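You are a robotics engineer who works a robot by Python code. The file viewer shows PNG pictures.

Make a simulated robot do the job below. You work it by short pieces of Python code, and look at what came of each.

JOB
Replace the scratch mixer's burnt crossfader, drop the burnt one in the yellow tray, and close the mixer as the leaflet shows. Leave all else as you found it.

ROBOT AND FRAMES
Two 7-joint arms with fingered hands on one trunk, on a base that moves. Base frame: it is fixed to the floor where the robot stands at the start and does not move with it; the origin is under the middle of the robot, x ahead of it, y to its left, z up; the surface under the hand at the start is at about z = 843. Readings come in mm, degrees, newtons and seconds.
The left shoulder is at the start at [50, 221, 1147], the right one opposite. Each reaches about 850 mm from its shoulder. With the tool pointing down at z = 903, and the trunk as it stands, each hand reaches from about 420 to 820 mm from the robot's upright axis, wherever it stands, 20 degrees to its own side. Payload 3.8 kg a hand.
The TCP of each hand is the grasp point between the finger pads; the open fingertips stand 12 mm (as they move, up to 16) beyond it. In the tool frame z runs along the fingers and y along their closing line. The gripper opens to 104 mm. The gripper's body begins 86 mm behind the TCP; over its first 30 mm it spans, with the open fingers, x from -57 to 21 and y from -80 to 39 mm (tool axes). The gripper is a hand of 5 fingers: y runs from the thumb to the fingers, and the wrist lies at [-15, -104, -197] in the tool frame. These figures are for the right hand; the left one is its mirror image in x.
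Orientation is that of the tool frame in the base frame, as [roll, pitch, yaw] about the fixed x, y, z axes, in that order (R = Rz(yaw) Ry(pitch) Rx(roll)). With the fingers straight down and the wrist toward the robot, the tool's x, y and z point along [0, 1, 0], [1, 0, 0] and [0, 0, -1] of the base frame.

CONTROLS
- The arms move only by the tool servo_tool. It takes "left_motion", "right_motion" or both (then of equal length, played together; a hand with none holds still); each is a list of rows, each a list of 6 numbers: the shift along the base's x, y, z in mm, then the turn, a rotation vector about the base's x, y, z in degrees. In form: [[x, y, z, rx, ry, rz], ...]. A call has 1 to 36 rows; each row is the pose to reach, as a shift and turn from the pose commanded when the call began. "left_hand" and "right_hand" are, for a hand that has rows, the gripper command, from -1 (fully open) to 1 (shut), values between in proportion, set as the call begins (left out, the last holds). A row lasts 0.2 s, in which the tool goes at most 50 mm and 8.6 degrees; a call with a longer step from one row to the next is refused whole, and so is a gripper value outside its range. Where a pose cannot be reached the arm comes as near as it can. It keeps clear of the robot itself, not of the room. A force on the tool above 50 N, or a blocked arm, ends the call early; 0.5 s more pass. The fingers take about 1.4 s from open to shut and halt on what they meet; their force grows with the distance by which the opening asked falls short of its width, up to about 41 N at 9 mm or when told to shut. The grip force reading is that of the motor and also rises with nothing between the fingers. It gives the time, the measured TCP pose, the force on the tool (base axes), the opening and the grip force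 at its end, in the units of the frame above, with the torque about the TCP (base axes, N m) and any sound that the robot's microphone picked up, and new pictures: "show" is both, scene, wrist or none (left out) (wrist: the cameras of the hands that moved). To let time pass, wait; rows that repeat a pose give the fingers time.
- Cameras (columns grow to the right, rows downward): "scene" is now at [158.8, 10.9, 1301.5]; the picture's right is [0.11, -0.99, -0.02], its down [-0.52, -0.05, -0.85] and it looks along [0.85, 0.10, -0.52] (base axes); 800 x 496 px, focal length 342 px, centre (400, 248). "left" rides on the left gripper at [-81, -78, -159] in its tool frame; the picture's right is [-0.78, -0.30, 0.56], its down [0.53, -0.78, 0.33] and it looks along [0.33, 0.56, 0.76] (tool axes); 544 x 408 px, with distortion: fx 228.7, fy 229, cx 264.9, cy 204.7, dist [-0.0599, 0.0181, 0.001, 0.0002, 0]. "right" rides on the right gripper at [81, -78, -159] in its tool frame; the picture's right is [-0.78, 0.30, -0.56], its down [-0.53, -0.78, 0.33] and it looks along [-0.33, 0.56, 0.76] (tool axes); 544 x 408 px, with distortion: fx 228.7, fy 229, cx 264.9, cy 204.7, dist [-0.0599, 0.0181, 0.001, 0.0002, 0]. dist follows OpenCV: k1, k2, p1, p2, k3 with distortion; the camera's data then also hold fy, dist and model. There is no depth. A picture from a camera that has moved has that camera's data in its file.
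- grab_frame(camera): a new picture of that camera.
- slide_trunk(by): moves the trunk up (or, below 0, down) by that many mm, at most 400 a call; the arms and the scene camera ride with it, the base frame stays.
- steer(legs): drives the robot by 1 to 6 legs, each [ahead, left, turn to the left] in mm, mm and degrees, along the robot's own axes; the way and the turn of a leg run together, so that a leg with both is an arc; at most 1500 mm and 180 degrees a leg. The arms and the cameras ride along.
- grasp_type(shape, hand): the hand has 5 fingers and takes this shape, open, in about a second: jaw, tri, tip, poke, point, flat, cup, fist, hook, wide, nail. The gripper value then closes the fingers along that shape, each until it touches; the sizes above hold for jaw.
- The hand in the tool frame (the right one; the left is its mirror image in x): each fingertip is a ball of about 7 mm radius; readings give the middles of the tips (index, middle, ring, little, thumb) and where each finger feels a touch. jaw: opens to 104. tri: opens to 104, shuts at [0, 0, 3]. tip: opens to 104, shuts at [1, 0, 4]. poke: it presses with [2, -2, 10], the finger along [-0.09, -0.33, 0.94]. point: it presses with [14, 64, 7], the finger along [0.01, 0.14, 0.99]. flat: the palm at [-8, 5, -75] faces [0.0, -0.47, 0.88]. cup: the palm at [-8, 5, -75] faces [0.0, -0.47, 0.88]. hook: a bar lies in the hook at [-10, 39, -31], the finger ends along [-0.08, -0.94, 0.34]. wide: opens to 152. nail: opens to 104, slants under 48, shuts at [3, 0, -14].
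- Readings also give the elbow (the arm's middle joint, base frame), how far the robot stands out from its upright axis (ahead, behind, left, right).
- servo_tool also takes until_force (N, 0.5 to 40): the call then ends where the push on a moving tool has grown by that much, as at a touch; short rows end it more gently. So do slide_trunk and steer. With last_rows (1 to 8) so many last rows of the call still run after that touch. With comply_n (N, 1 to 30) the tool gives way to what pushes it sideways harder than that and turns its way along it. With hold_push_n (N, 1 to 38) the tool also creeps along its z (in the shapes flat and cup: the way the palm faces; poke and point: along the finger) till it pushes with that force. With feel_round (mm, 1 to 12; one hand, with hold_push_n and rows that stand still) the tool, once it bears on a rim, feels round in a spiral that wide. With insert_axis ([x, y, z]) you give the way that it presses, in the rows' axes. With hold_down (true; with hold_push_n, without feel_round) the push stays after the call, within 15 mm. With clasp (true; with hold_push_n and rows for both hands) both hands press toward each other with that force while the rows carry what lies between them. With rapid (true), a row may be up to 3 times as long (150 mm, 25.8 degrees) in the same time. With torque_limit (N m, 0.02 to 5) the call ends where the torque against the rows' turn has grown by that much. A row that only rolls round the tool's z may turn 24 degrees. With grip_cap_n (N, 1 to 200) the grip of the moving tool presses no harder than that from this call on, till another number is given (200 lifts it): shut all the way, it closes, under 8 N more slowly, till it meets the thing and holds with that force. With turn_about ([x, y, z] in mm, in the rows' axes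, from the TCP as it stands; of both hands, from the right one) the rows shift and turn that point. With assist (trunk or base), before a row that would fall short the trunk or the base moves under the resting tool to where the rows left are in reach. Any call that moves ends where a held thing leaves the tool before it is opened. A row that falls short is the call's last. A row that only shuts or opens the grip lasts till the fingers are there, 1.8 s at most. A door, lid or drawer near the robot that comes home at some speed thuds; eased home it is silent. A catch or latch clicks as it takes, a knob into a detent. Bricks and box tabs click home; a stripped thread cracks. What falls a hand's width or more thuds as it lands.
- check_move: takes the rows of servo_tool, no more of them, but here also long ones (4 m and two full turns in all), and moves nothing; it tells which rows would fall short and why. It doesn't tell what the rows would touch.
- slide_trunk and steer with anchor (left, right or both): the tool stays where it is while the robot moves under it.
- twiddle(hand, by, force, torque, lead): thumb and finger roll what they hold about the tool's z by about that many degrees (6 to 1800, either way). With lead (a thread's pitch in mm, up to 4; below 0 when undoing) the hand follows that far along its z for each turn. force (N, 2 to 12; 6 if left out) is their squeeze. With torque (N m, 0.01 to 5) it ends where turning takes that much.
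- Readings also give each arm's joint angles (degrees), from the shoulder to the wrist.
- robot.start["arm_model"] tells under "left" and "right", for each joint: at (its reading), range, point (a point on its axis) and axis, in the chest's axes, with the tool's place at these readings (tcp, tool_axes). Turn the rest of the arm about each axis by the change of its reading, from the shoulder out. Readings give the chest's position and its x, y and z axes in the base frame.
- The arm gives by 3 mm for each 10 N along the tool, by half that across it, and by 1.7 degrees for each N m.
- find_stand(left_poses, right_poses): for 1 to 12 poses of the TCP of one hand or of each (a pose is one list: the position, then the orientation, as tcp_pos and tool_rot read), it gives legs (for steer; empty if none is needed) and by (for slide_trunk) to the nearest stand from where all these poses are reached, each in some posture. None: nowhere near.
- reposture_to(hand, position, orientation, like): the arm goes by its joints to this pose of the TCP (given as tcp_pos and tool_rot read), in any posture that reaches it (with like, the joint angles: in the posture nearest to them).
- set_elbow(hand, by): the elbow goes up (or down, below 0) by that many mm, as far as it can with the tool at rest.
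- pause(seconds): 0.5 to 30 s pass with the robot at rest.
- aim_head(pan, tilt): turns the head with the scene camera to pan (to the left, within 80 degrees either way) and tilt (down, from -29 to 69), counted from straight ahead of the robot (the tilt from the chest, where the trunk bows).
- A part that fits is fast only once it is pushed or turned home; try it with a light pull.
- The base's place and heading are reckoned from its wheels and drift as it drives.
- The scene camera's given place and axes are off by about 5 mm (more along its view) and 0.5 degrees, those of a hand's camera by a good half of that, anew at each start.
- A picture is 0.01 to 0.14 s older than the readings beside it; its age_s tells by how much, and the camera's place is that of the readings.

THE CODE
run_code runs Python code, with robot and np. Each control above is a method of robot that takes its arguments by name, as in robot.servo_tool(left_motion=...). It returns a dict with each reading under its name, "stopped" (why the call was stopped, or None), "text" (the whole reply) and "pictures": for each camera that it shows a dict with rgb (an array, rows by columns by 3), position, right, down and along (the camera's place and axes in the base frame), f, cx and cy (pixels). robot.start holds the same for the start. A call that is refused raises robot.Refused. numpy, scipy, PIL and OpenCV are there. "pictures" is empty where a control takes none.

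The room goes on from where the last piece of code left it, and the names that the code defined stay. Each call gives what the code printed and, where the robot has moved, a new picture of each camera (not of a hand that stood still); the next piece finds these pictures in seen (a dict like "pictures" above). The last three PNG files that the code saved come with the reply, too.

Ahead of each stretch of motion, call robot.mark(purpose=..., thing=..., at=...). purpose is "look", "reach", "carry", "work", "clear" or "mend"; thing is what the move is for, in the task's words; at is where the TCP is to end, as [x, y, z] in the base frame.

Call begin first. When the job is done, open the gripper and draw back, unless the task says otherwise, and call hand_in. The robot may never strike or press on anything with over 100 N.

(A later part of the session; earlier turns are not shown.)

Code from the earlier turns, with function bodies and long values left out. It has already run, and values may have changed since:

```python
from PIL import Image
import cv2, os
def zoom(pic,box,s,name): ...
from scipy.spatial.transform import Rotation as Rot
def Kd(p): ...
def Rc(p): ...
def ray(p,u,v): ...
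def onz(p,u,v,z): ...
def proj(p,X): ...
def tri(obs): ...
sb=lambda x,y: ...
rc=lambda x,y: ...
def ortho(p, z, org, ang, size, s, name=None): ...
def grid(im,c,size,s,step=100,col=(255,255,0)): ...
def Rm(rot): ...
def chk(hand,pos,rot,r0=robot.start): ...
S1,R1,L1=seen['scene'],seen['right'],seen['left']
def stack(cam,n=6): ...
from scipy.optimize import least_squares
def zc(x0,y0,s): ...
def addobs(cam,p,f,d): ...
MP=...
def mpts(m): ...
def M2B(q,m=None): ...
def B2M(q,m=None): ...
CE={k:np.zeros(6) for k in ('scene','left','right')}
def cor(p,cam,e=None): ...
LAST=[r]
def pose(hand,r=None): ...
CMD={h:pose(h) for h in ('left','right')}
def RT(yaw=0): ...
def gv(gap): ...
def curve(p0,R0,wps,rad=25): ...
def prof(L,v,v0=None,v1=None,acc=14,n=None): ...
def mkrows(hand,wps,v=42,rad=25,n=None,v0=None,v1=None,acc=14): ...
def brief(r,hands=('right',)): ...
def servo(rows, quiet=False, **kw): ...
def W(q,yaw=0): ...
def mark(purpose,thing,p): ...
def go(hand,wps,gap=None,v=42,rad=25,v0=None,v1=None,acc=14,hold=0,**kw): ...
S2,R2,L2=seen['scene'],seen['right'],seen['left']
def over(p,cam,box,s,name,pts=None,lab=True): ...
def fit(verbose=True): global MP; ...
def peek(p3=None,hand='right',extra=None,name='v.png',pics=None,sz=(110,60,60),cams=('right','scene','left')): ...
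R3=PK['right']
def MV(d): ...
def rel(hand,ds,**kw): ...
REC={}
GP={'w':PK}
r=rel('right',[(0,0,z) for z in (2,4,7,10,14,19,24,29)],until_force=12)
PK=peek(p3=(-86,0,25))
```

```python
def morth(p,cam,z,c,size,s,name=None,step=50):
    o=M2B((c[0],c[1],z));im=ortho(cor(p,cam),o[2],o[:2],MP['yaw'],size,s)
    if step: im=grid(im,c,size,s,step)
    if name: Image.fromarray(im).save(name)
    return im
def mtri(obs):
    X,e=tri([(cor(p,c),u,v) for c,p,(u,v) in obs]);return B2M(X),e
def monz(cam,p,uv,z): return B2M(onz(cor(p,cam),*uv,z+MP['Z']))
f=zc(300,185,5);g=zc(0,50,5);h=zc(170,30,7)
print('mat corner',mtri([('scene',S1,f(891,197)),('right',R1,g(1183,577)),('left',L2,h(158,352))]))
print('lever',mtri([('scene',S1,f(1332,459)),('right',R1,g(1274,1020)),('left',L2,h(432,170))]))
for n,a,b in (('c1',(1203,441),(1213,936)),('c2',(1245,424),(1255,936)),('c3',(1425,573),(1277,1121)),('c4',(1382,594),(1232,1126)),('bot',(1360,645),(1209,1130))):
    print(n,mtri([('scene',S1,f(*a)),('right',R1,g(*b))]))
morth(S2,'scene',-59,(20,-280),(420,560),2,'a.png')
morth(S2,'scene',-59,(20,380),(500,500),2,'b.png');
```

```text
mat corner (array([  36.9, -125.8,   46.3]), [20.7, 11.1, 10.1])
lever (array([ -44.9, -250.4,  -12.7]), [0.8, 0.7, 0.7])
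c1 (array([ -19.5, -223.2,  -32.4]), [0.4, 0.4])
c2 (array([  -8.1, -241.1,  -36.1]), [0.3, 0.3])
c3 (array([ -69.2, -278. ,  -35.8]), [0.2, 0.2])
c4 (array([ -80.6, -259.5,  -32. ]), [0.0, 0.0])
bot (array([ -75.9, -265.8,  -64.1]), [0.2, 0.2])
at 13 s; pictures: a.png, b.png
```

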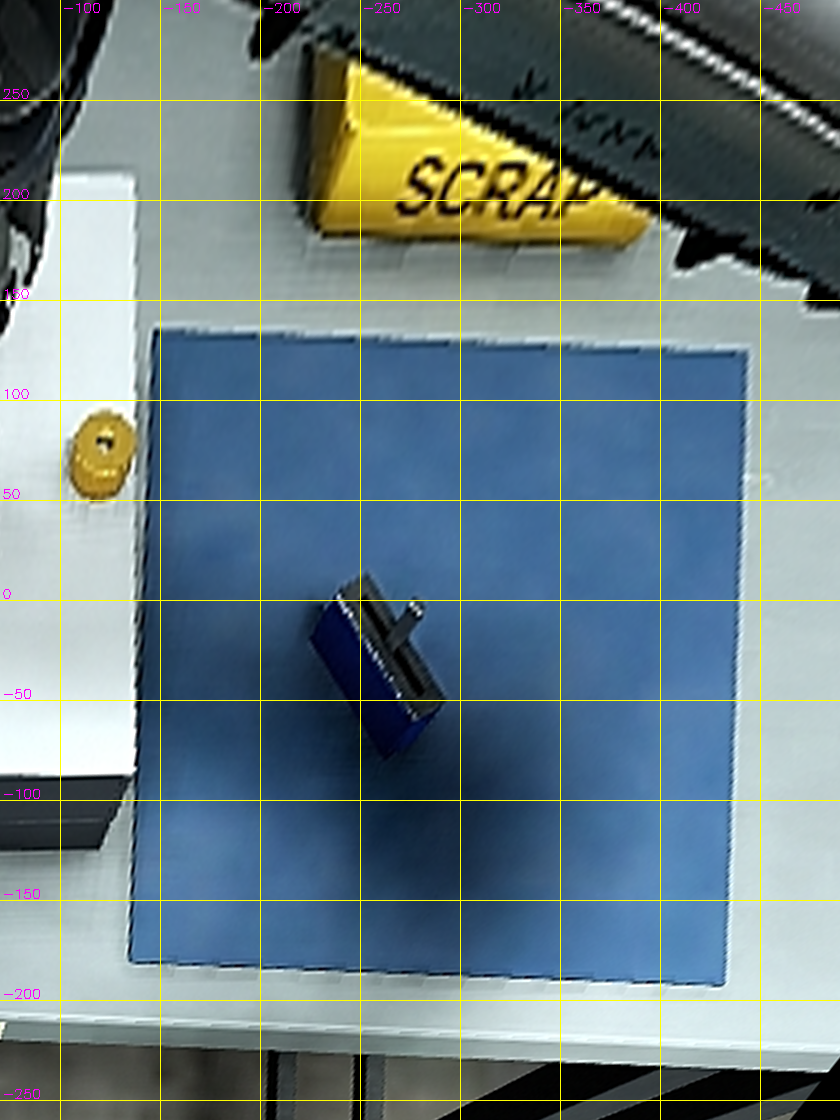

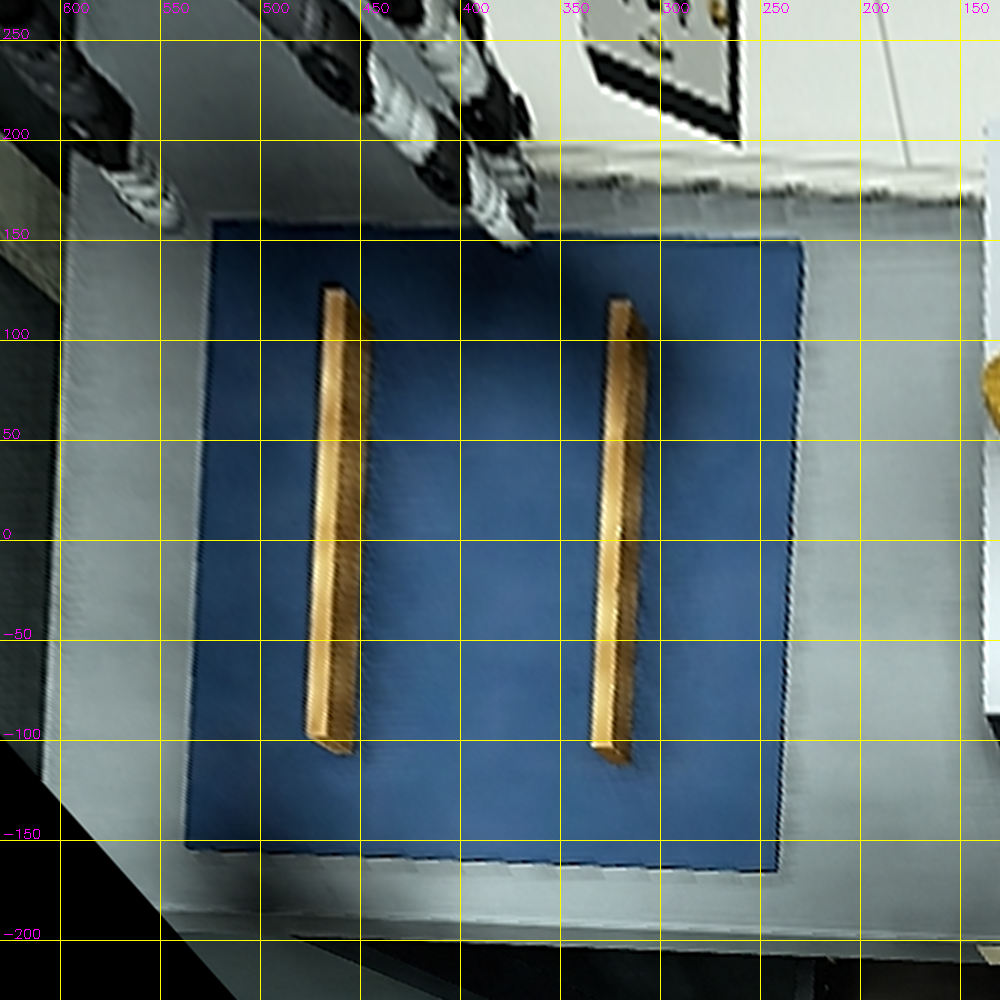

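```python
PARK=dict(w=(-140,-170),bR=(-140,-205),bL=(-140,-240),kFR=(85,-175),kBR=(85,-210),kFL=(85,-245),kBL=(85,-280),nR=(25,-172),nL=(-45,-172))
mark("carry","white crossfader cap",M2B((*PARK['w'],-44)))
r=go('right',[W((-138,-165,42)),W((*PARK['w'],-37))],v=42,rad=35,v1=4)
r=rel('right',[(0,0,-1.5*i) for i in range(1,12)],until_force=1.5)
PK=peek()
```

```text
t15.6 right M[-140.  -168.8  -35.9] rot[-0.1  0.  -0.3] dcmd[-0.   1.2  1.1] F[-1.  -0.3  0.2] T[-0.01, 0.02, 0.0] gap16.2 ff22.0 
   | right_touch: [[0.5, 10.9, 4.4], -, -, -, [0.9, -11.2, 2.4]]
   | right joints allow a turn about the tool's z of: [300.0, -40.0]
t17.6 right M[-140.2 -168.7  -45.7] rot[ 0.   0.1 -0.2] dcmd[0. 0. 0.] F[-0.1 -0.8  1.7] T[-0.02, -0.03, -0.02] gap16.2 ff22.1 STOP stopped in row 7 (right hand): the force on the tool changed by as much as was asked; the commanded pose now lies on the row's line, as far along as the tool got
   | right_touch: [[0.5, 11.0, 3.9], -, -, -, [0.9, -11.2, 3.0]]
   | right joints allow a turn about the tool's z of: [300.0, -50.0]
   | stopped in row 7 (right hand): the force on the tool changed by as much as was asked; the commanded pose now lies on the row's line, as far along as the tool got
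right box (208, 187, 318, 297) s 6.0
scene box (491, 311, 551, 371) s 11.0
left box (248, 19, 308, 79) s 11.0
at 18 s; pictures: scene, right, v.png
```

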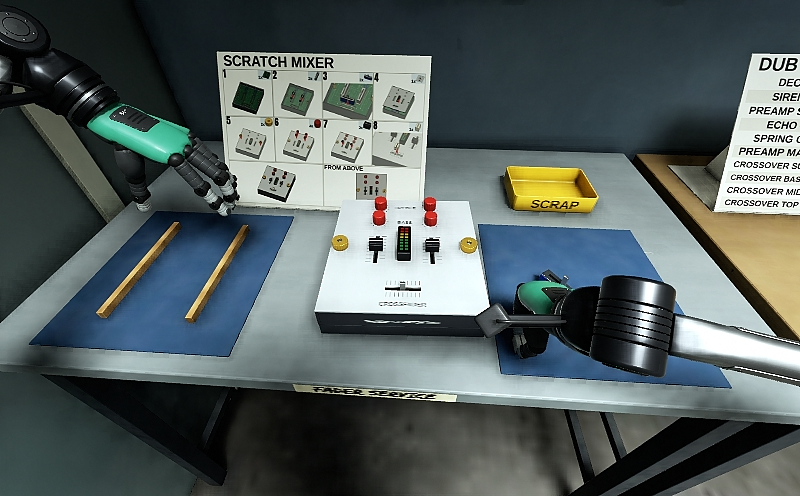

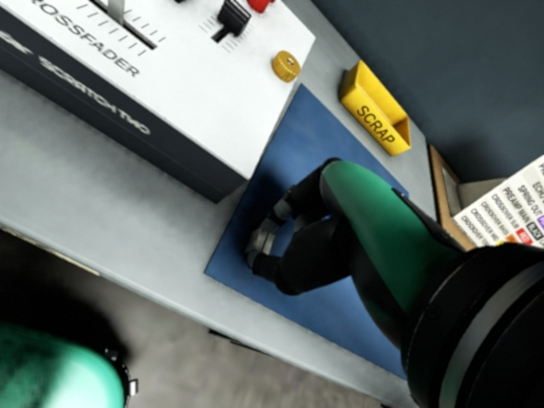

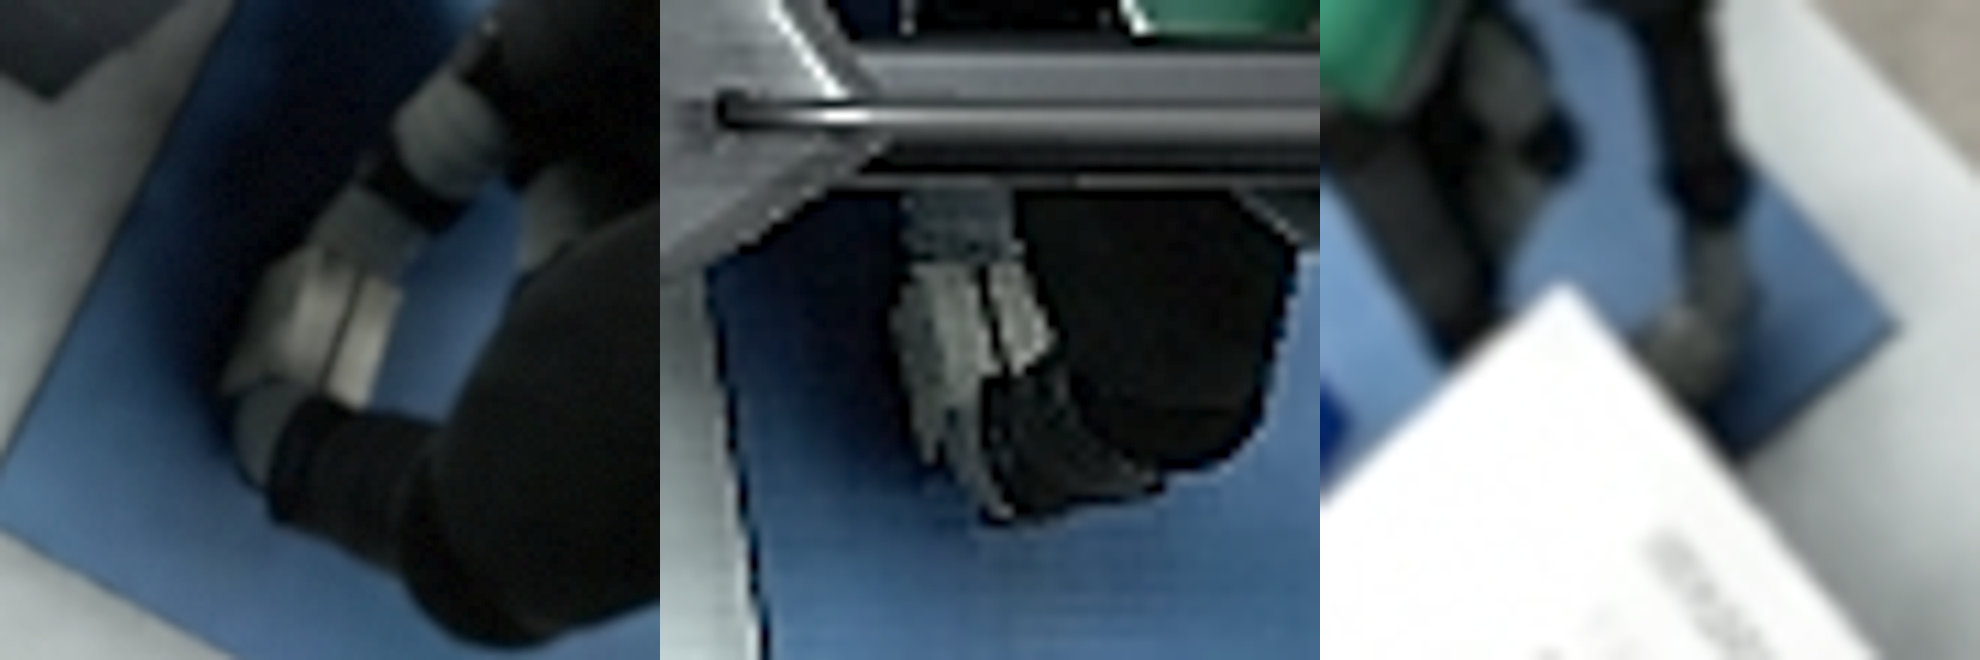

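```python
CMD['right']=(M2B((-140,-170,-46.4)),RT(0))
def servo(rows,quiet=False,**kw):
    r=robot.servo_tool(**{h+'_motion':v for h,v in rows.items()},**kw);LAST[0]=r
    for h,v in rows.items():
        p0,R0=CMD[h]
        if r['stopped'] and 'as far along as the tool got' in r['stopped']:
            pts=np.array([np.zeros(6)]+v);ts=np.linspace(0,len(v),40*len(v)+1)
            q=np.array([np.interp(ts,np.arange(len(pts)),pts[:,k]) for k in range(6)]).T
            i=np.argmin(np.linalg.norm(p0+q[:,:3]-pose(h,r)[0],axis=1));CMD[h]=(p0+q[i,:3],Rot.from_rotvec(q[i,3:],degrees=True)*R0)
        elif r['stopped'] or any(k in kw for k in ('hold_push_n','comply_n','assist')): CMD[h]=pose(h,r)
        else: CMD[h]=(p0+np.array(v[-1][:3]),Rot.from_rotvec(v[-1][3:],degrees=True)*R0)
    LOG.append((r['clock'],{h:(B2M(pose(h,r)[0]),B2M(CMD[h][0])) for h in rows}))
    if not quiet: brief(r,list(rows))
    return r
LOG=[]
def brief(r,hands=('right',)):
    for h in hands:
        p,R=pose(h,r);e=(R*RT(0).inv()).as_rotvec(degrees=True);e=Rot.from_euler('z',-MP['yaw'],degrees=True).apply(e)
        F=Rot.from_euler('z',-MP['yaw'],degrees=True).apply(r.get(h+'_mean force',r[h+'_wrist_force']))
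        print(f"t{r['clock']} {h} M{np.round(B2M(p),1)} rot{np.round(e,1)} dcmd{np.round(B2M(p)-B2M(CMD[h][0]),1)} F{'m' if h+'_mean force' in r else ''}{np.round(F,1)} T{r[h+'_ft_torque']} gap{r[h+'_finger_gap']} ff{r[h+'_finger_force']} touch{r.get(h+'_touch','')}")
    known=('clock','left_','right_','trunk travel','robot x','stands out','chest','head pan','left joints allow','right joints allow')
    for l in r['text'].split('\n'):
        if l.strip() and not l.startswith(known): print('   |',l)
def cm(hand='right'): return B2M(CMD[hand][0])
def mm(hand='right'): return B2M(pose(hand)[0])
NAMES=dict(w='white crossfader cap',bR='right black fader cap',bL='left black fader cap',kFR='front right red knob',kBR='rear right red knob',kFL='front left red knob',kBL='rear left red knob',nR='right thumb nut',nL='left thumb nut')
def release(k,gap,up=22,hand='right'):
    mark("clear",NAMES.get(k,k),CMD[hand][0]+[0,0,up])
    return rel(hand,[(0,0,0),(0,0,0),(0,0,up*0.15),(0,0,up*0.5),(0,0,up)],**{hand+'_hand':gv(gap)})
def reach(k,q,gap,zt=46,yaw=0,yaw0=None):
    c=cm();mark("reach",NAMES.get(k,k),M2B(q));y0=yaw if yaw0 is None else yaw0
    wps=[W((c[0],c[1],zt+4),y0)] if c[2]<zt-5 else []
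    top=max(zt,q[2]+32) if q[2]>-10 else zt
    return go('right',wps+[W((q[0],q[1],top),yaw),W(q,yaw)],gap=gap,v=45,rad=26,v0=14,v1=3,acc=11)
REC['w'].update(p=mm(),pc=cm());PP={'w':PK}
release('w',32)
r=reach('bR',(-3.2,-44.7,16.8),28)
PK=peek(extra={'b':mpts(MP)['bR'],'tcp':mm()})
```

```text
t19.8 right M[-141.4 -168.8  -22.3] rot[ 0.   0.  -0.2] dcmd[-1.4  1.2  2.1] F[-0.   0.3  0.4] T[0.0, 0.02, 0.0] gap31.9 ff0.1 touch
t22.3 right M[ -4.3 -43.5  17.7] rot[ 0.   0.1 -0.2] dcmd[-1.1  1.2  0.9] F[0.7 0.4 0.4] T[0.0, -0.05, 0.0] gap29.1 ff0.2 touch
right box (209, 186, 319, 296) s 6.0
scene box (401, 211, 461, 271) s 11.0
left box (197, 67, 257, 127) s 11.0
at 22 s; pictures: scene, right, v.png
```

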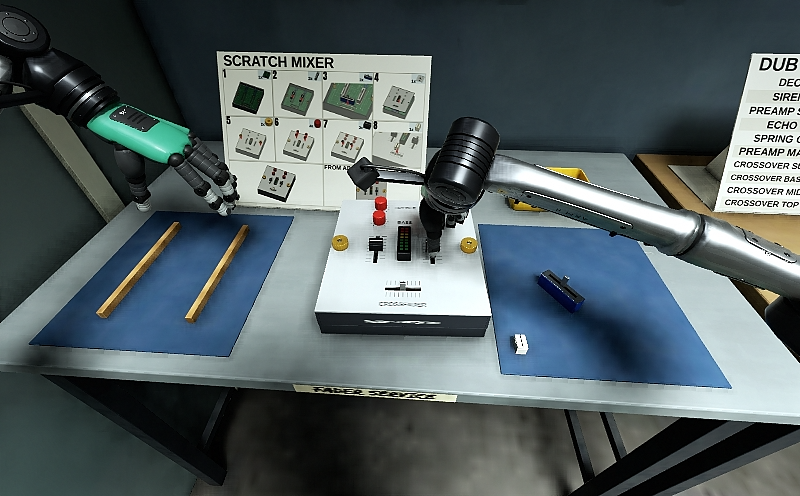

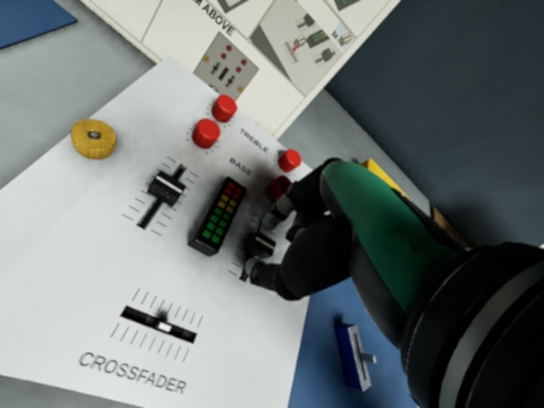

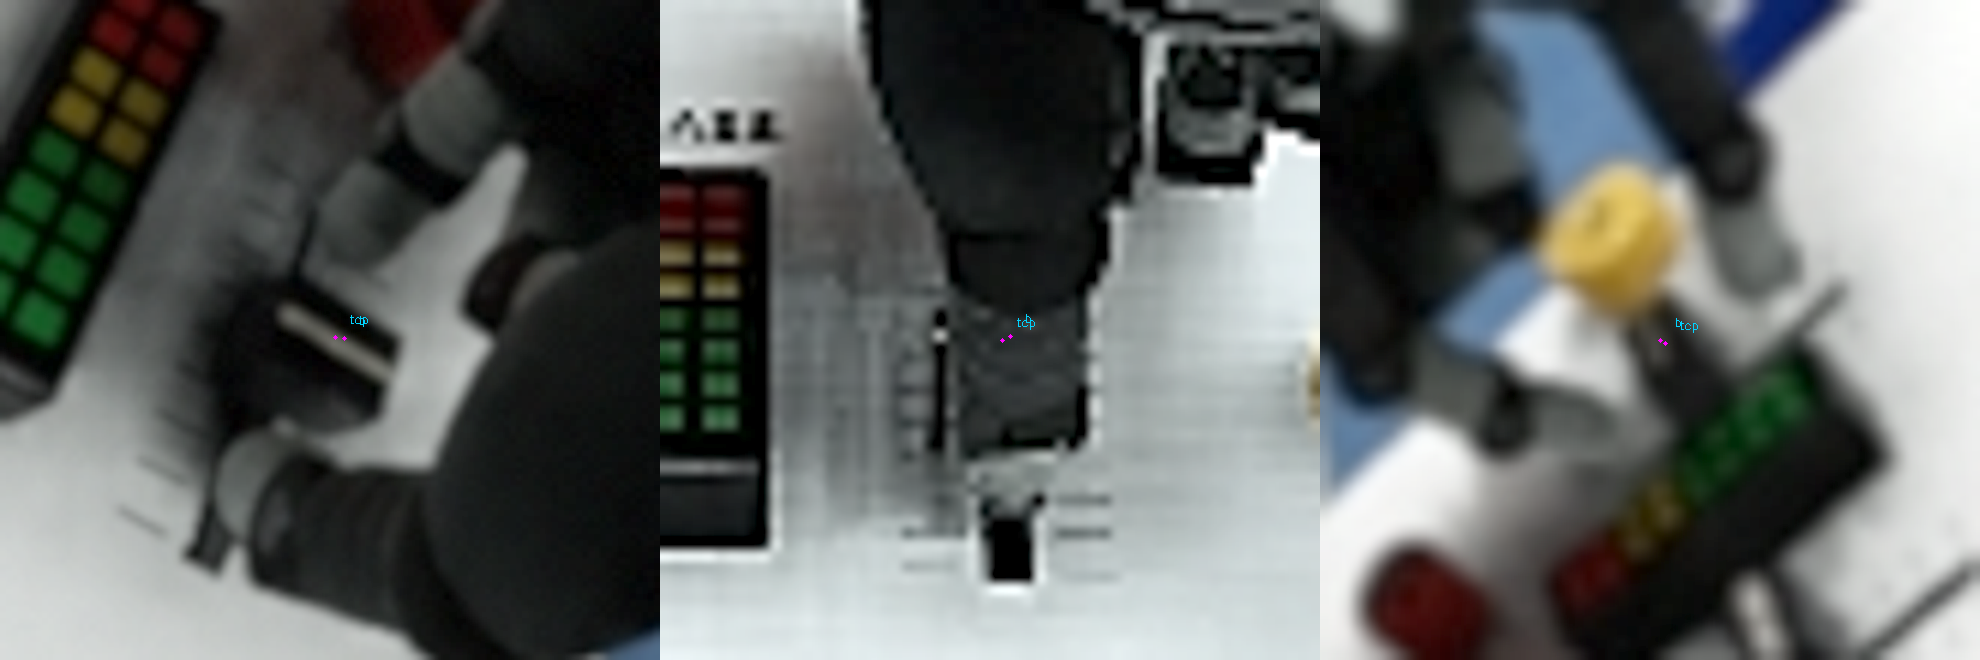

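```python
def snap(cams=('right','scene','left')): return {c:robot.grab_frame(camera=c)['pictures'][c] for c in cams}
def panel(pics,c,cams=('right','scene','left'),sz=(110,60,60),px=500,extra=None):
    ims=[]
    for cam,w in zip(cams,sz):
        uv=proj(cor(pics[cam],cam),M2B(c))[0];box=(int(uv[0]-w/2),int(uv[1]-w/2),int(uv[0]-w/2)+w,int(uv[1]-w/2)+w)
        im=over(pics[cam],cam,box,px/w,None,extra or {});im=cv2.resize(im,(px,px));ims.append((255*(im/255.)**0.7).astype('u1'))
    return np.hstack(ims)
def savep(ims,name='v.png'): Image.fromarray(np.vstack(ims)).save(name)
def pinch_pull(k,d=(0,0,0),cap=22,lim=14):
    mark("work",NAMES[k],CMD['right'][0]+[0,0,29])
    r=rel('right',[d]*3,right_hand=1,grip_cap_n=cap)
    REC[k]=dict(g=mm(),gc=cm(),gap=r['right_finger_gap'],touch=r.get('right_touch'));GP[k]=snap();a=panel(GP[k],mm(),extra={'':mm()})
    r=rel('right',[(0,0,z) for z in (2,5,9,14,19,24,28)],until_force=lim)
    b=panel(snap(),mm()-[0,0,12]);savep([a,b]);return r
r=pinch_pull('bR')
```

```text
t24.0 right M[ -4.  -43.5  17.2] rot[ 0.   0.1 -0.2] dcmd[-0.8  1.2  0.4] Fm[ 0.  -0.1 -0. ] T[-0.01, -0.03, 0.0] gap10.8 ff22.2 touch[[1.8, 7.0, 3.1], None, None, None, [-0.2, -7.2, 1.8]]
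t25.9 right M[ -3.1 -43.2  46.9] rot[ 0.   0.1 -0.2] dcmd[0.1 1.5 2.1] F[0.5 0.2 0.6] T[0.03, 0.02, -0.01] gap10.5 ff21.9 touch[[0.9, 6.7, 3.4], None, None, None, [-0.3, -6.3, 2.8]]
at 26 s; pictures: scene, right, v.png
```

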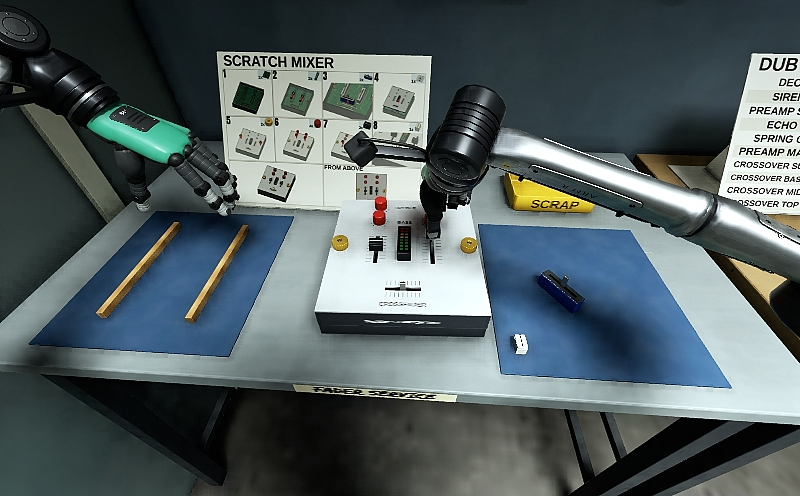

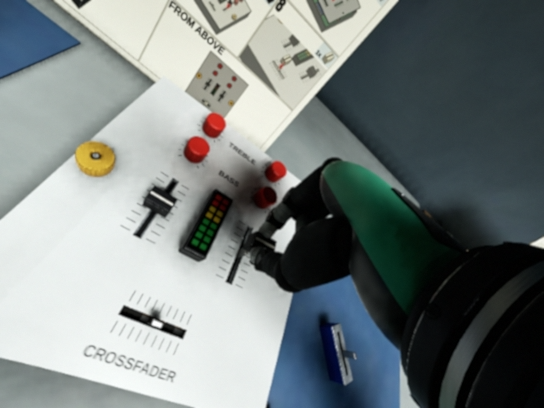

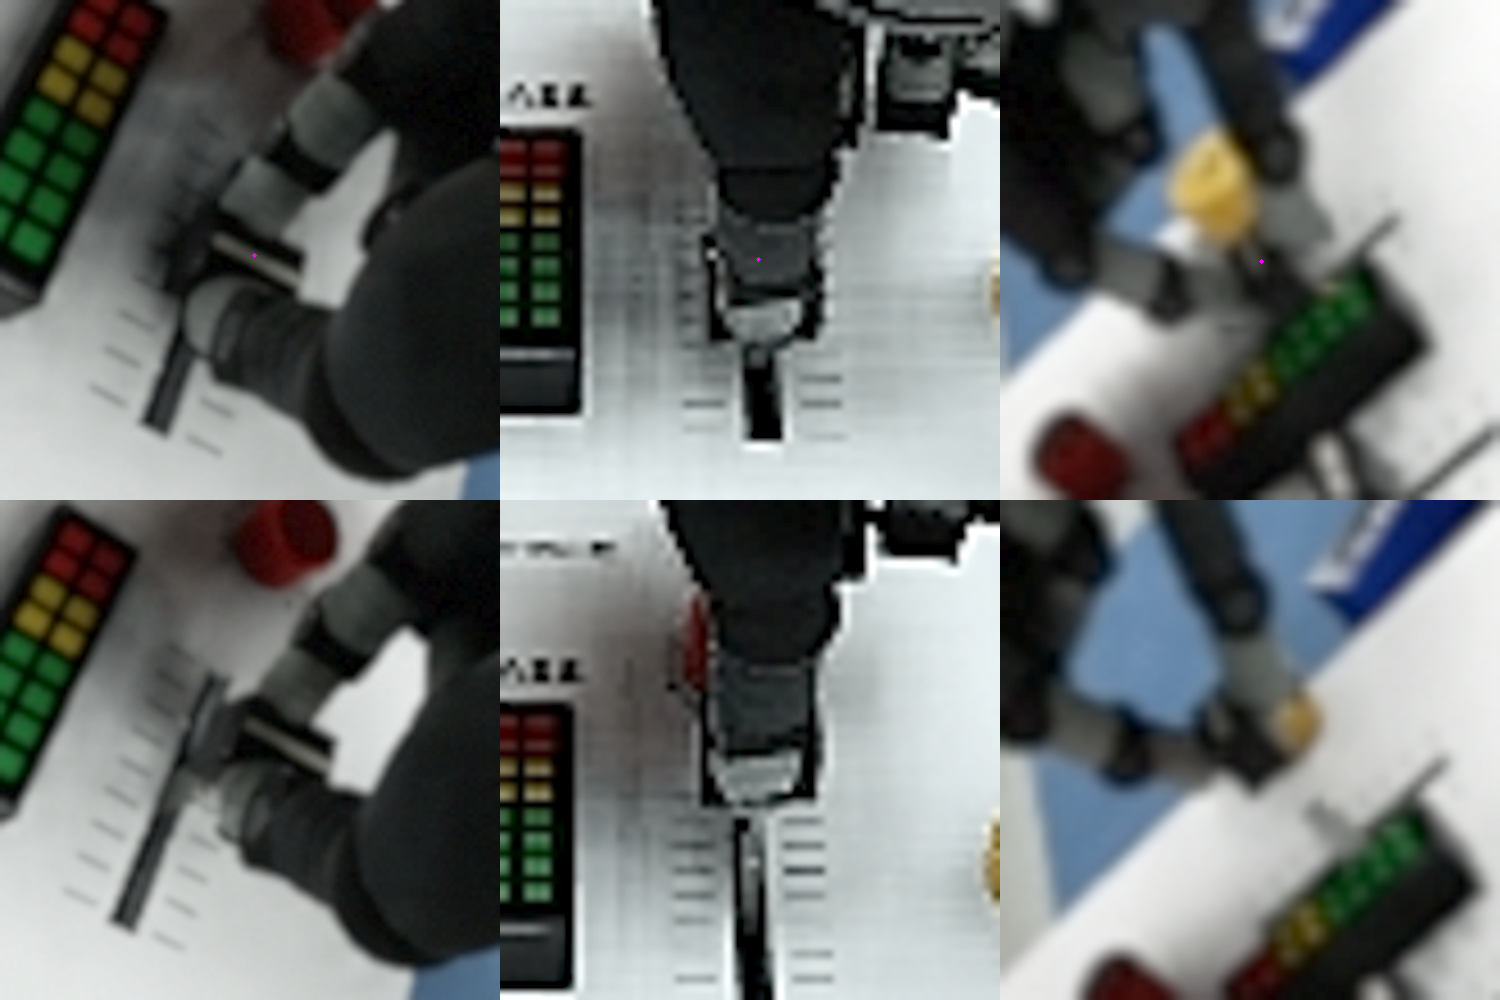

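```python
def park(k,z,zt=44):
    c=cm();x,y=PARK[k];mark("carry",NAMES[k],M2B((x,y,z)))
    r=go('right',[W((x+(2 if c[0]>x else -2),y+3,zt)),W((x,y,z))],v=45,rad=30,v0=10,v1=2,acc=10,hold=1)
    REC[k].update(p=mm(),pc=cm());PP[k]=snap();return r
def fz(r,h='right'): return r.get(h+'_mean force',r[h+'_wrist_force'])[2]
r=park('bR',-46.4);a=panel(PP['bR'],mm(),extra={'':mm()})
if 0.3<fz(r)<8:
    release('bR',26)
    r=reach('bL',(-3.0,44.7,16.8),28)
    savep([a,panel(snap(),mm(),extra={'':mm(),'b':mpts(MP)['bL']})])
else: savep([a])
```

```text
t28.3 right M[-140.3 -205.7  -43.9] rot[ 0.   0.1 -0.2] dcmd[-0.3 -0.7  2.5] F[0.8 0.4 1.6] T[0.0, -0.02, 0.05] gap10.6 ff22.8 touch[[1.0, 7.7, 2.7], None, None, None, [1.1, -7.2, 1.9]]
t30.6 right M[-142.  -205.6  -22.8] rot[ 0.   0.1 -0.2] dcmd[-2.  -0.6  1.6] F[ 0.6  0.1 -0.6] T[-0.01, -0.01, 0.0] gap26.6 ff0.1 touch
t33.4 right M[-2.3 47.5 18.4] rot[-0.2  0.  -0.3] dcmd[0.7 2.8 1.6] F[ 0.6 -0.6 -0.2] T[0.0, 0.0, -0.01] gap27.8 ff0.1 touch
at 33 s; pictures: scene, right, v.png
```

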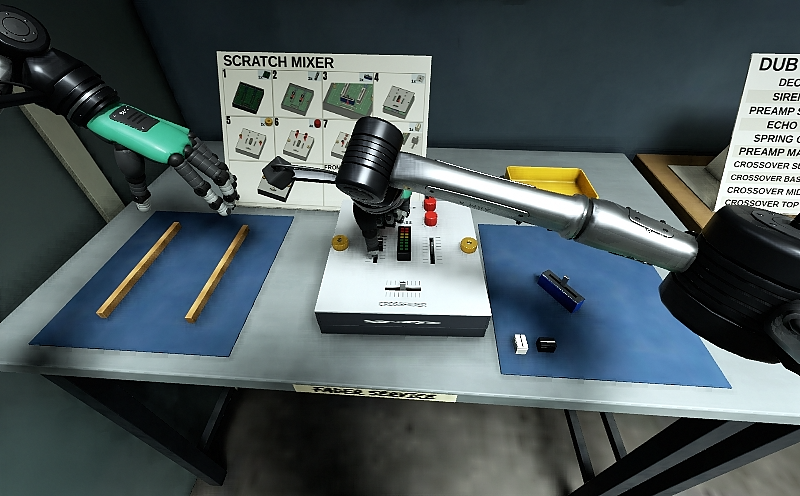

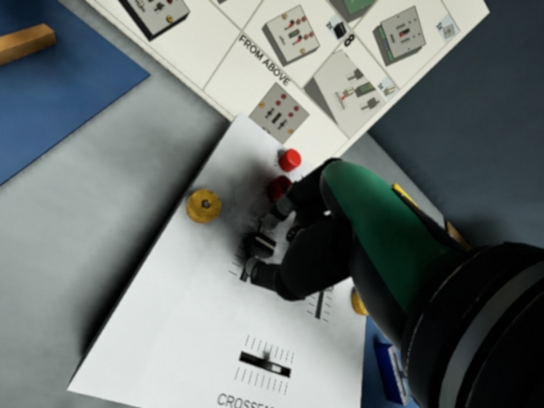

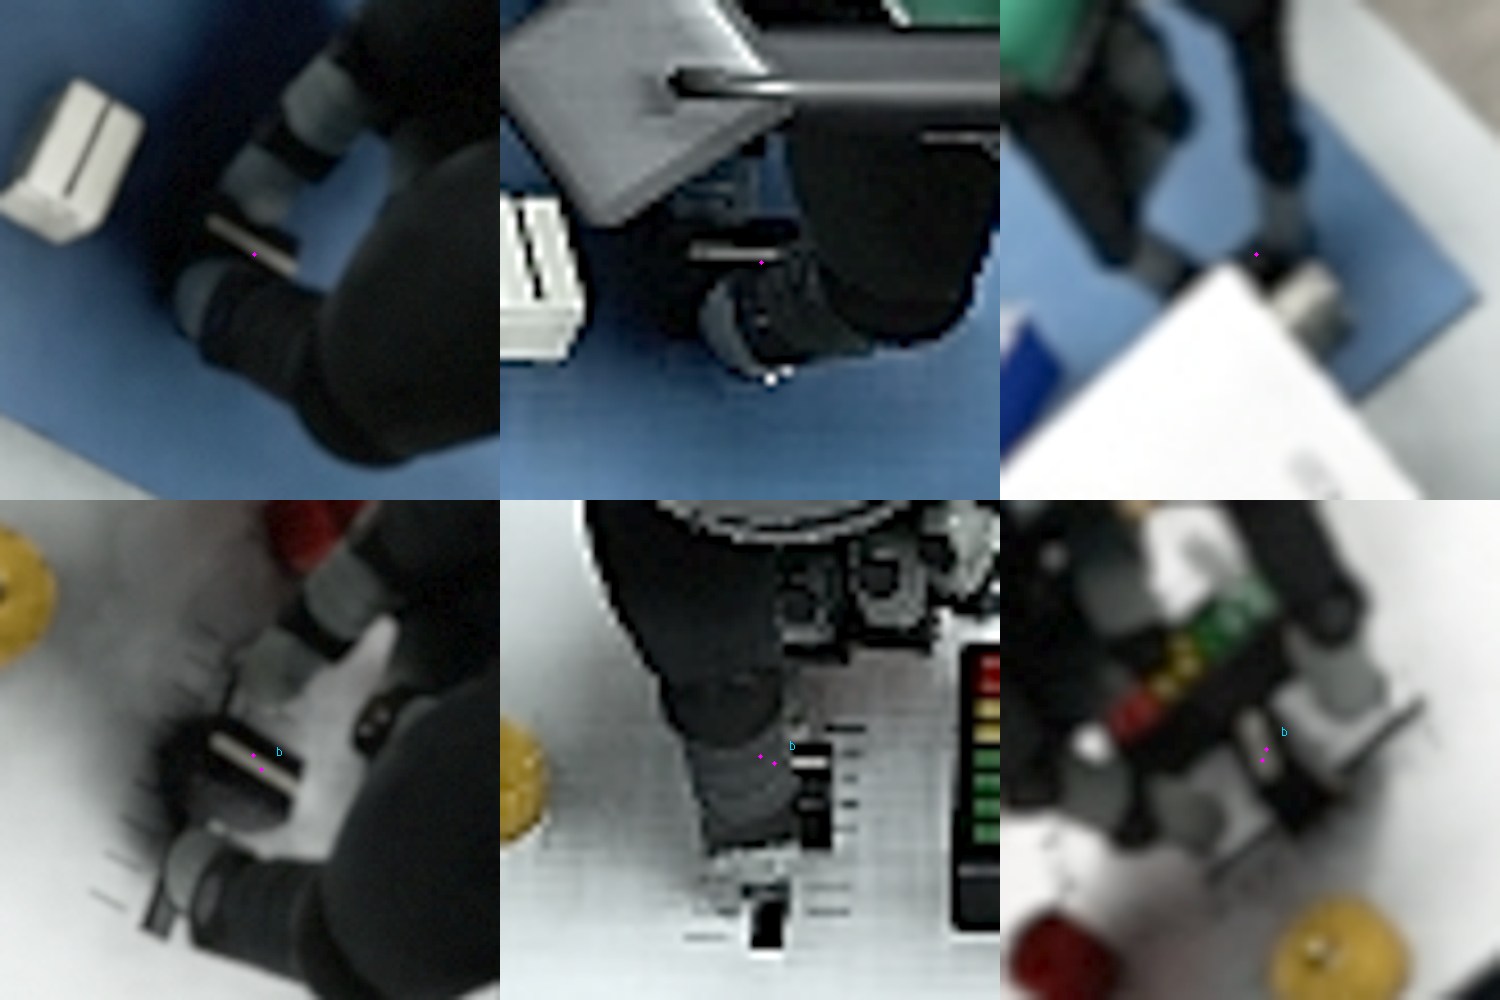

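```python
g=robot.grab_frame(camera='right');print(g['text']);print(g.keys())
np.set_printoptions(precision=2)
def mount(p,r,h):
    t,R=pose(h,r);return R.inv().apply(p['position']-t),R.inv().as_matrix()@Rc(p)
print(mount(robot.start['pictures']['right'],robot.start,'right'),mount(robot.start['pictures']['left'],robot.start,'left'))
MNT={h:mount(robot.start['pictures'][h],robot.start,h) for h in ('left','right')}
def tcp_of(p,h='right'):
    R=Rot.from_matrix(Rc(p)@MNT[h][1].T);return B2M(p['position']-R.apply(MNT[h][0]))
print('now',tcp_of(g['pictures']['right']),mm())
for k in GP: print(k,'g',tcp_of(GP[k]['right']),REC[k]['g'],REC[k]['gc'])
for k in PP: print(k,'p',tcp_of(PP[k]['right']),REC[k]['p'],REC[k]['pc'])
print(LAST[0]['text'])
```

```text
taken
dict_keys(['stopped', 'text', 'taken', 'pictures'])
(array([  80.76,  -77.74, -160.8 ]), array([[-0.78, -0.54, -0.33],
       [ 0.3 , -0.78,  0.56],
       [-0.56,  0.33,  0.76]])) (array([ -83.28,  -78.3 , -157.75]), array([[-0.78,  0.54,  0.33],
       [-0.3 , -0.78,  0.55],
       [ 0.56,  0.33,  0.76]]))
now [-3.32 45.4  17.03] [-2.31 47.48 18.41]
w g [-86.33  -0.92  15.96] [-86.26  -0.77  17.81] [-85.    0.2  16.7]
bR g [ -4.24 -45.    15.99] [ -4.   -43.54  17.21] [ -3.2 -44.7  16.8]
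w p [-140.74 -169.54  -45.37] [-140.22 -168.74  -45.69] [-140.  -170.   -46.4]
bR p [-139.34 -204.96  -44.34] [-140.31 -205.73  -43.89] [-140.  -205.   -46.4]
clock: 33.4
left_tcp_pos: [967.4, 172.8, 994.4]
left_tool_rot: [-179.9, 0.3, -45.1]
left_wrist_force: [0.1, 0.3, 1.2]
left_ft_torque: [0.0, 0.04, 0.02]
left_finger_gap: 103.8
left_finger_force: 0.1
left_shape: jaw
left_fingertips: [[-6.1, 57.9, 3.1], [10.5, 59.5, 4.1], [27.3, 60.1, -0.3], [42.7, 56.7, -18.9], [-0.3, -58.9, 1.7]]
left_joint angles: [71.7, 44.8, -32.9, 67.1, 94.2, -107.1, -71.6]
left_elbow: [835.4, 451.5, 1071.4]
right_tcp_pos: [790.7, -25.7, 921.8]
right_tool_rot: [-180.0, 0.2, 44.3]
right_wrist_force: [0.0, -0.8, -0.2]
right_ft_torque: [0.0, 0.0, -0.01]
right_finger_gap: 27.8
right_finger_force: 0.1
right_shape: tip
right_fingertips: [[0.0, 21.3, 4.4], [-9.0, -3.9, -47.5], [-25.1, -7.2, -55.2], [-36.5, -7.1, -61.9], [-0.1, -22.3, 3.6]]
right_joint angles: [84.6, 16.2, -79.1, 91.9, -138.5, 87.2, -106.3]
right_elbow: [404.2, -96.5, 1082.8]
right joints allow a turn about the tool's z of: [90.0, -50.0]
trunk travel left (down, up): [-225.0, 232.0]
robot x, y, heading: [361.2, 330.0, -44.2]
stands out: [611.0, 327.0, 484.0, 361.0]
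chest position: [368.4, 324.2, 1151.0]
chest axes: [[0.7099, -0.6899, -0.1416], [0.6969, 0.7172, -0.0002], [0.1017, -0.0986, 0.9899]]
head pan, tilt: [0.1, 35.0]
at 33 s; pictures: none, as the robot has not moved
```

```python
from scipy.ndimage import map_coordinates
HM=np.zeros((408,544),'u1')
cv2.fillPoly(HM,[np.array([(255,215),(275,190),(315,160),(340,152),(380,170),(440,215),(480,235),(544,240),(544,408),(395,408),(392,350),(345,292),(290,310),(262,300),(236,288),(236,235)])],1)
MP.setdefault('ws',2.6)
def medges(m,step=2.5):
    g=type('o',(),m);E=[]
    def seg(p,q,n,N,t0=0.,t1=1.):
        for t in np.linspace(t0,t1,N):E.append((p[0]+(q[0]-p[0])*t,p[1]+(q[1]-p[1])*t,0,n[0],n[1],0))
    for s in (1,-1):
        seg((-g.a,s*g.b),(g.a,s*g.b),(0,s),60,.02,.98);seg((s*g.a,-g.b),(s*g.a,g.b),(s,0),56,.02,.98)
        for t in (1,-1):
            seg((g.xs0,s*g.yf+t*g.ws),(g.xs1,s*g.yf+t*g.ws),(0,-t),16,.05,.95)
        seg((g.xs0,s*g.yf-1),(g.xs0,s*g.yf+1),(1,0),3);seg((g.xs1,s*g.yf-1),(g.xs1,s*g.yf+1),(-1,0),3)
        seg((g.xc+s*g.ws,-g.lc),(g.xc+s*g.ws,g.lc),(-s,0),14,.06,.94);seg((g.xc-1,s*g.lc),(g.xc+1,s*g.lc),(0,-s),3)
    return np.array(E)
def occl(o,X,m):
    # rays from plate points to the camera that pass through things on the plate
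    bad=np.zeros(len(X),bool);g=type('o',(),m)
    bx=[(g.xb,s*g.yf,10,14,20) for s in(1,-1)]+[(g.xc,0,14,10,20),((g.xm0+g.xm1)/2,0,34,13,19)]+[(x,s*g.yf,13,13,19) for s in(1,-1) for x in(g.xk1,g.xk2)]+[(g.xn,s*g.yn,16,16,14) for s in(1,-1)]
    for z in (0,4,8,12,16,19):
        Q=X+(o-X)*(z/o[2])
        for x,y,hx,hy,h in bx:
            if z<=h: bad|=(abs(Q[:,0]-x)<hx)&(abs(Q[:,1]-y)<hy)
    return bad
def finde(p,q,m,rng=3.5,edges=medges,occ=occl,hm=HM,thr=8):
    E=edges(m);uv=proj(q,M2B(E[:,:3],m));T=np.cross(E[:,3:],[0,0,1]);t=proj(q,M2B(E[:,:3]+T,m))-uv;nn=proj(q,M2B(E[:,:3]+E[:,3:],m))-uv
    t/=np.linalg.norm(t,axis=1)[:,None];n=np.c_[-t[:,1],t[:,0]];n*=np.sign((n*nn).sum(1))[:,None]
    c=(M2B(E[:,:3],m)-q['position'])@Rc(q);H,Wd=p['rgb'].shape[:2]
    ok=(c[:,2]>0)&(np.hypot(c[:,0],c[:,1])<1.7*c[:,2])&(uv[:,0]>6)&(uv[:,0]<Wd-7)&(uv[:,1]>6)&(uv[:,1]<H-7)
    if occ: ok&=~occ(B2M(q['position'],m),E[:,:3],m)
    g=p['rgb'].astype(float).mean(2);s=np.arange(-rng-1.5,rng+1.51,0.25);out=[]
    for i in np.where(ok)[0]:
        if hm is not None and hm[int(uv[i,1]),int(uv[i,0])]:continue
        pr=np.mean([map_coordinates(g,[uv[i,1]+n[i,1]*s+t[i,1]*k,uv[i,0]+n[i,0]*s+t[i,0]*k],order=1) for k in(-1,0,1)],0)
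        d=-(pr[4:]-pr[:-4]);ss=s[2:-2];j=4+np.argmax(d[4:-4])
        if d[j]<thr or j<=4 or j>=len(d)-5:continue
        w=np.clip(d[j-4:j+5]-0.5*d[j],0,None);out.append((i,*(uv[i]+n[i]*(w@ss[j-4:j+5])/w.sum()),*n[i]))
    return np.array(out)
VIEWS=[('right',R1),('right',R2),('right',R3),('right',GP['w']['right']),('right',PP['w']['right']),('right',GP['bR']['right']),('right',PP['bR']['right']),('right',g['pictures']['right'])]
def pnp(p,cam='right',m=None,it=3,ret=False,**kw):
    m=m or MP;e=np.zeros(6);edges=kw.get('edges',medges);E=edges(m)
    if cam!='right':kw.setdefault('hm',HM[:,::-1] if cam=='left' else None)
    for k in range(it):
        F=finde(p,cor(p,cam,CE[cam]+e),m,rng=(4,2.5,2)[min(k,2)],**kw);X=M2B(E[F[:,0].astype(int),:3],m)
        def res(e): return np.r_[((proj(cor(p,cam,CE[cam]+e),X)-F[:,1:3])*F[:,3:]).sum(1)/0.6,e/np.array([1.2,1.2,1.2,.1,.1,.1])]
        s=least_squares(res,e,loss='cauchy');e=s.x
    q=cor(p,cam,CE[cam]+e)
    return (q,e,F,s.fun[:-6]*0.6) if ret else q
ims=[]
for c,p in VIEWS:
    q,e,F,rs=pnp(p,ret=True);print(e,len(F),np.median(abs(rs)))
    im=p['rgb'].copy()
    for f,x in zip(F,rs):cv2.circle(im,(int(round(f[1])),int(round(f[2]))),1,(0,255,0) if abs(x)<.6 else (255,0,0),-1)
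    ims.append(im[:,:400])
savep([np.hstack(ims[:4]),np.hstack(ims[4:])])
```

```text
[ 0.51 -0.17  2.81 -0.03 -0.61 -0.03] 225 0.10063757542564464
[ 0.14 -0.23  2.14 -0.06 -0.03 -0.2 ] 155 0.07859712902253418
[ 2.3  -0.79  0.8   0.03 -0.49 -0.08] 149 0.051859225340038624
[ 1.67 -0.76  0.64  0.02 -0.31 -0.17] 147 0.06802782342368818
[-0.47 -4.37  0.69 -0.37 -0.03 -0.29] 114 0.07632374940932417
[ 0.63 -0.53 -0.94 -0.01 -0.26 -0.21] 104 0.07786432432025378
[-1.31 -3.02  2.41 -0.   -0.05 -0.17] 74 0.030501938457059095
[ 1.13  1.53  0.08 -0.03 -0.26 -0.05] 108 0.09622583572553624
at 33 s; pictures: v.png
```

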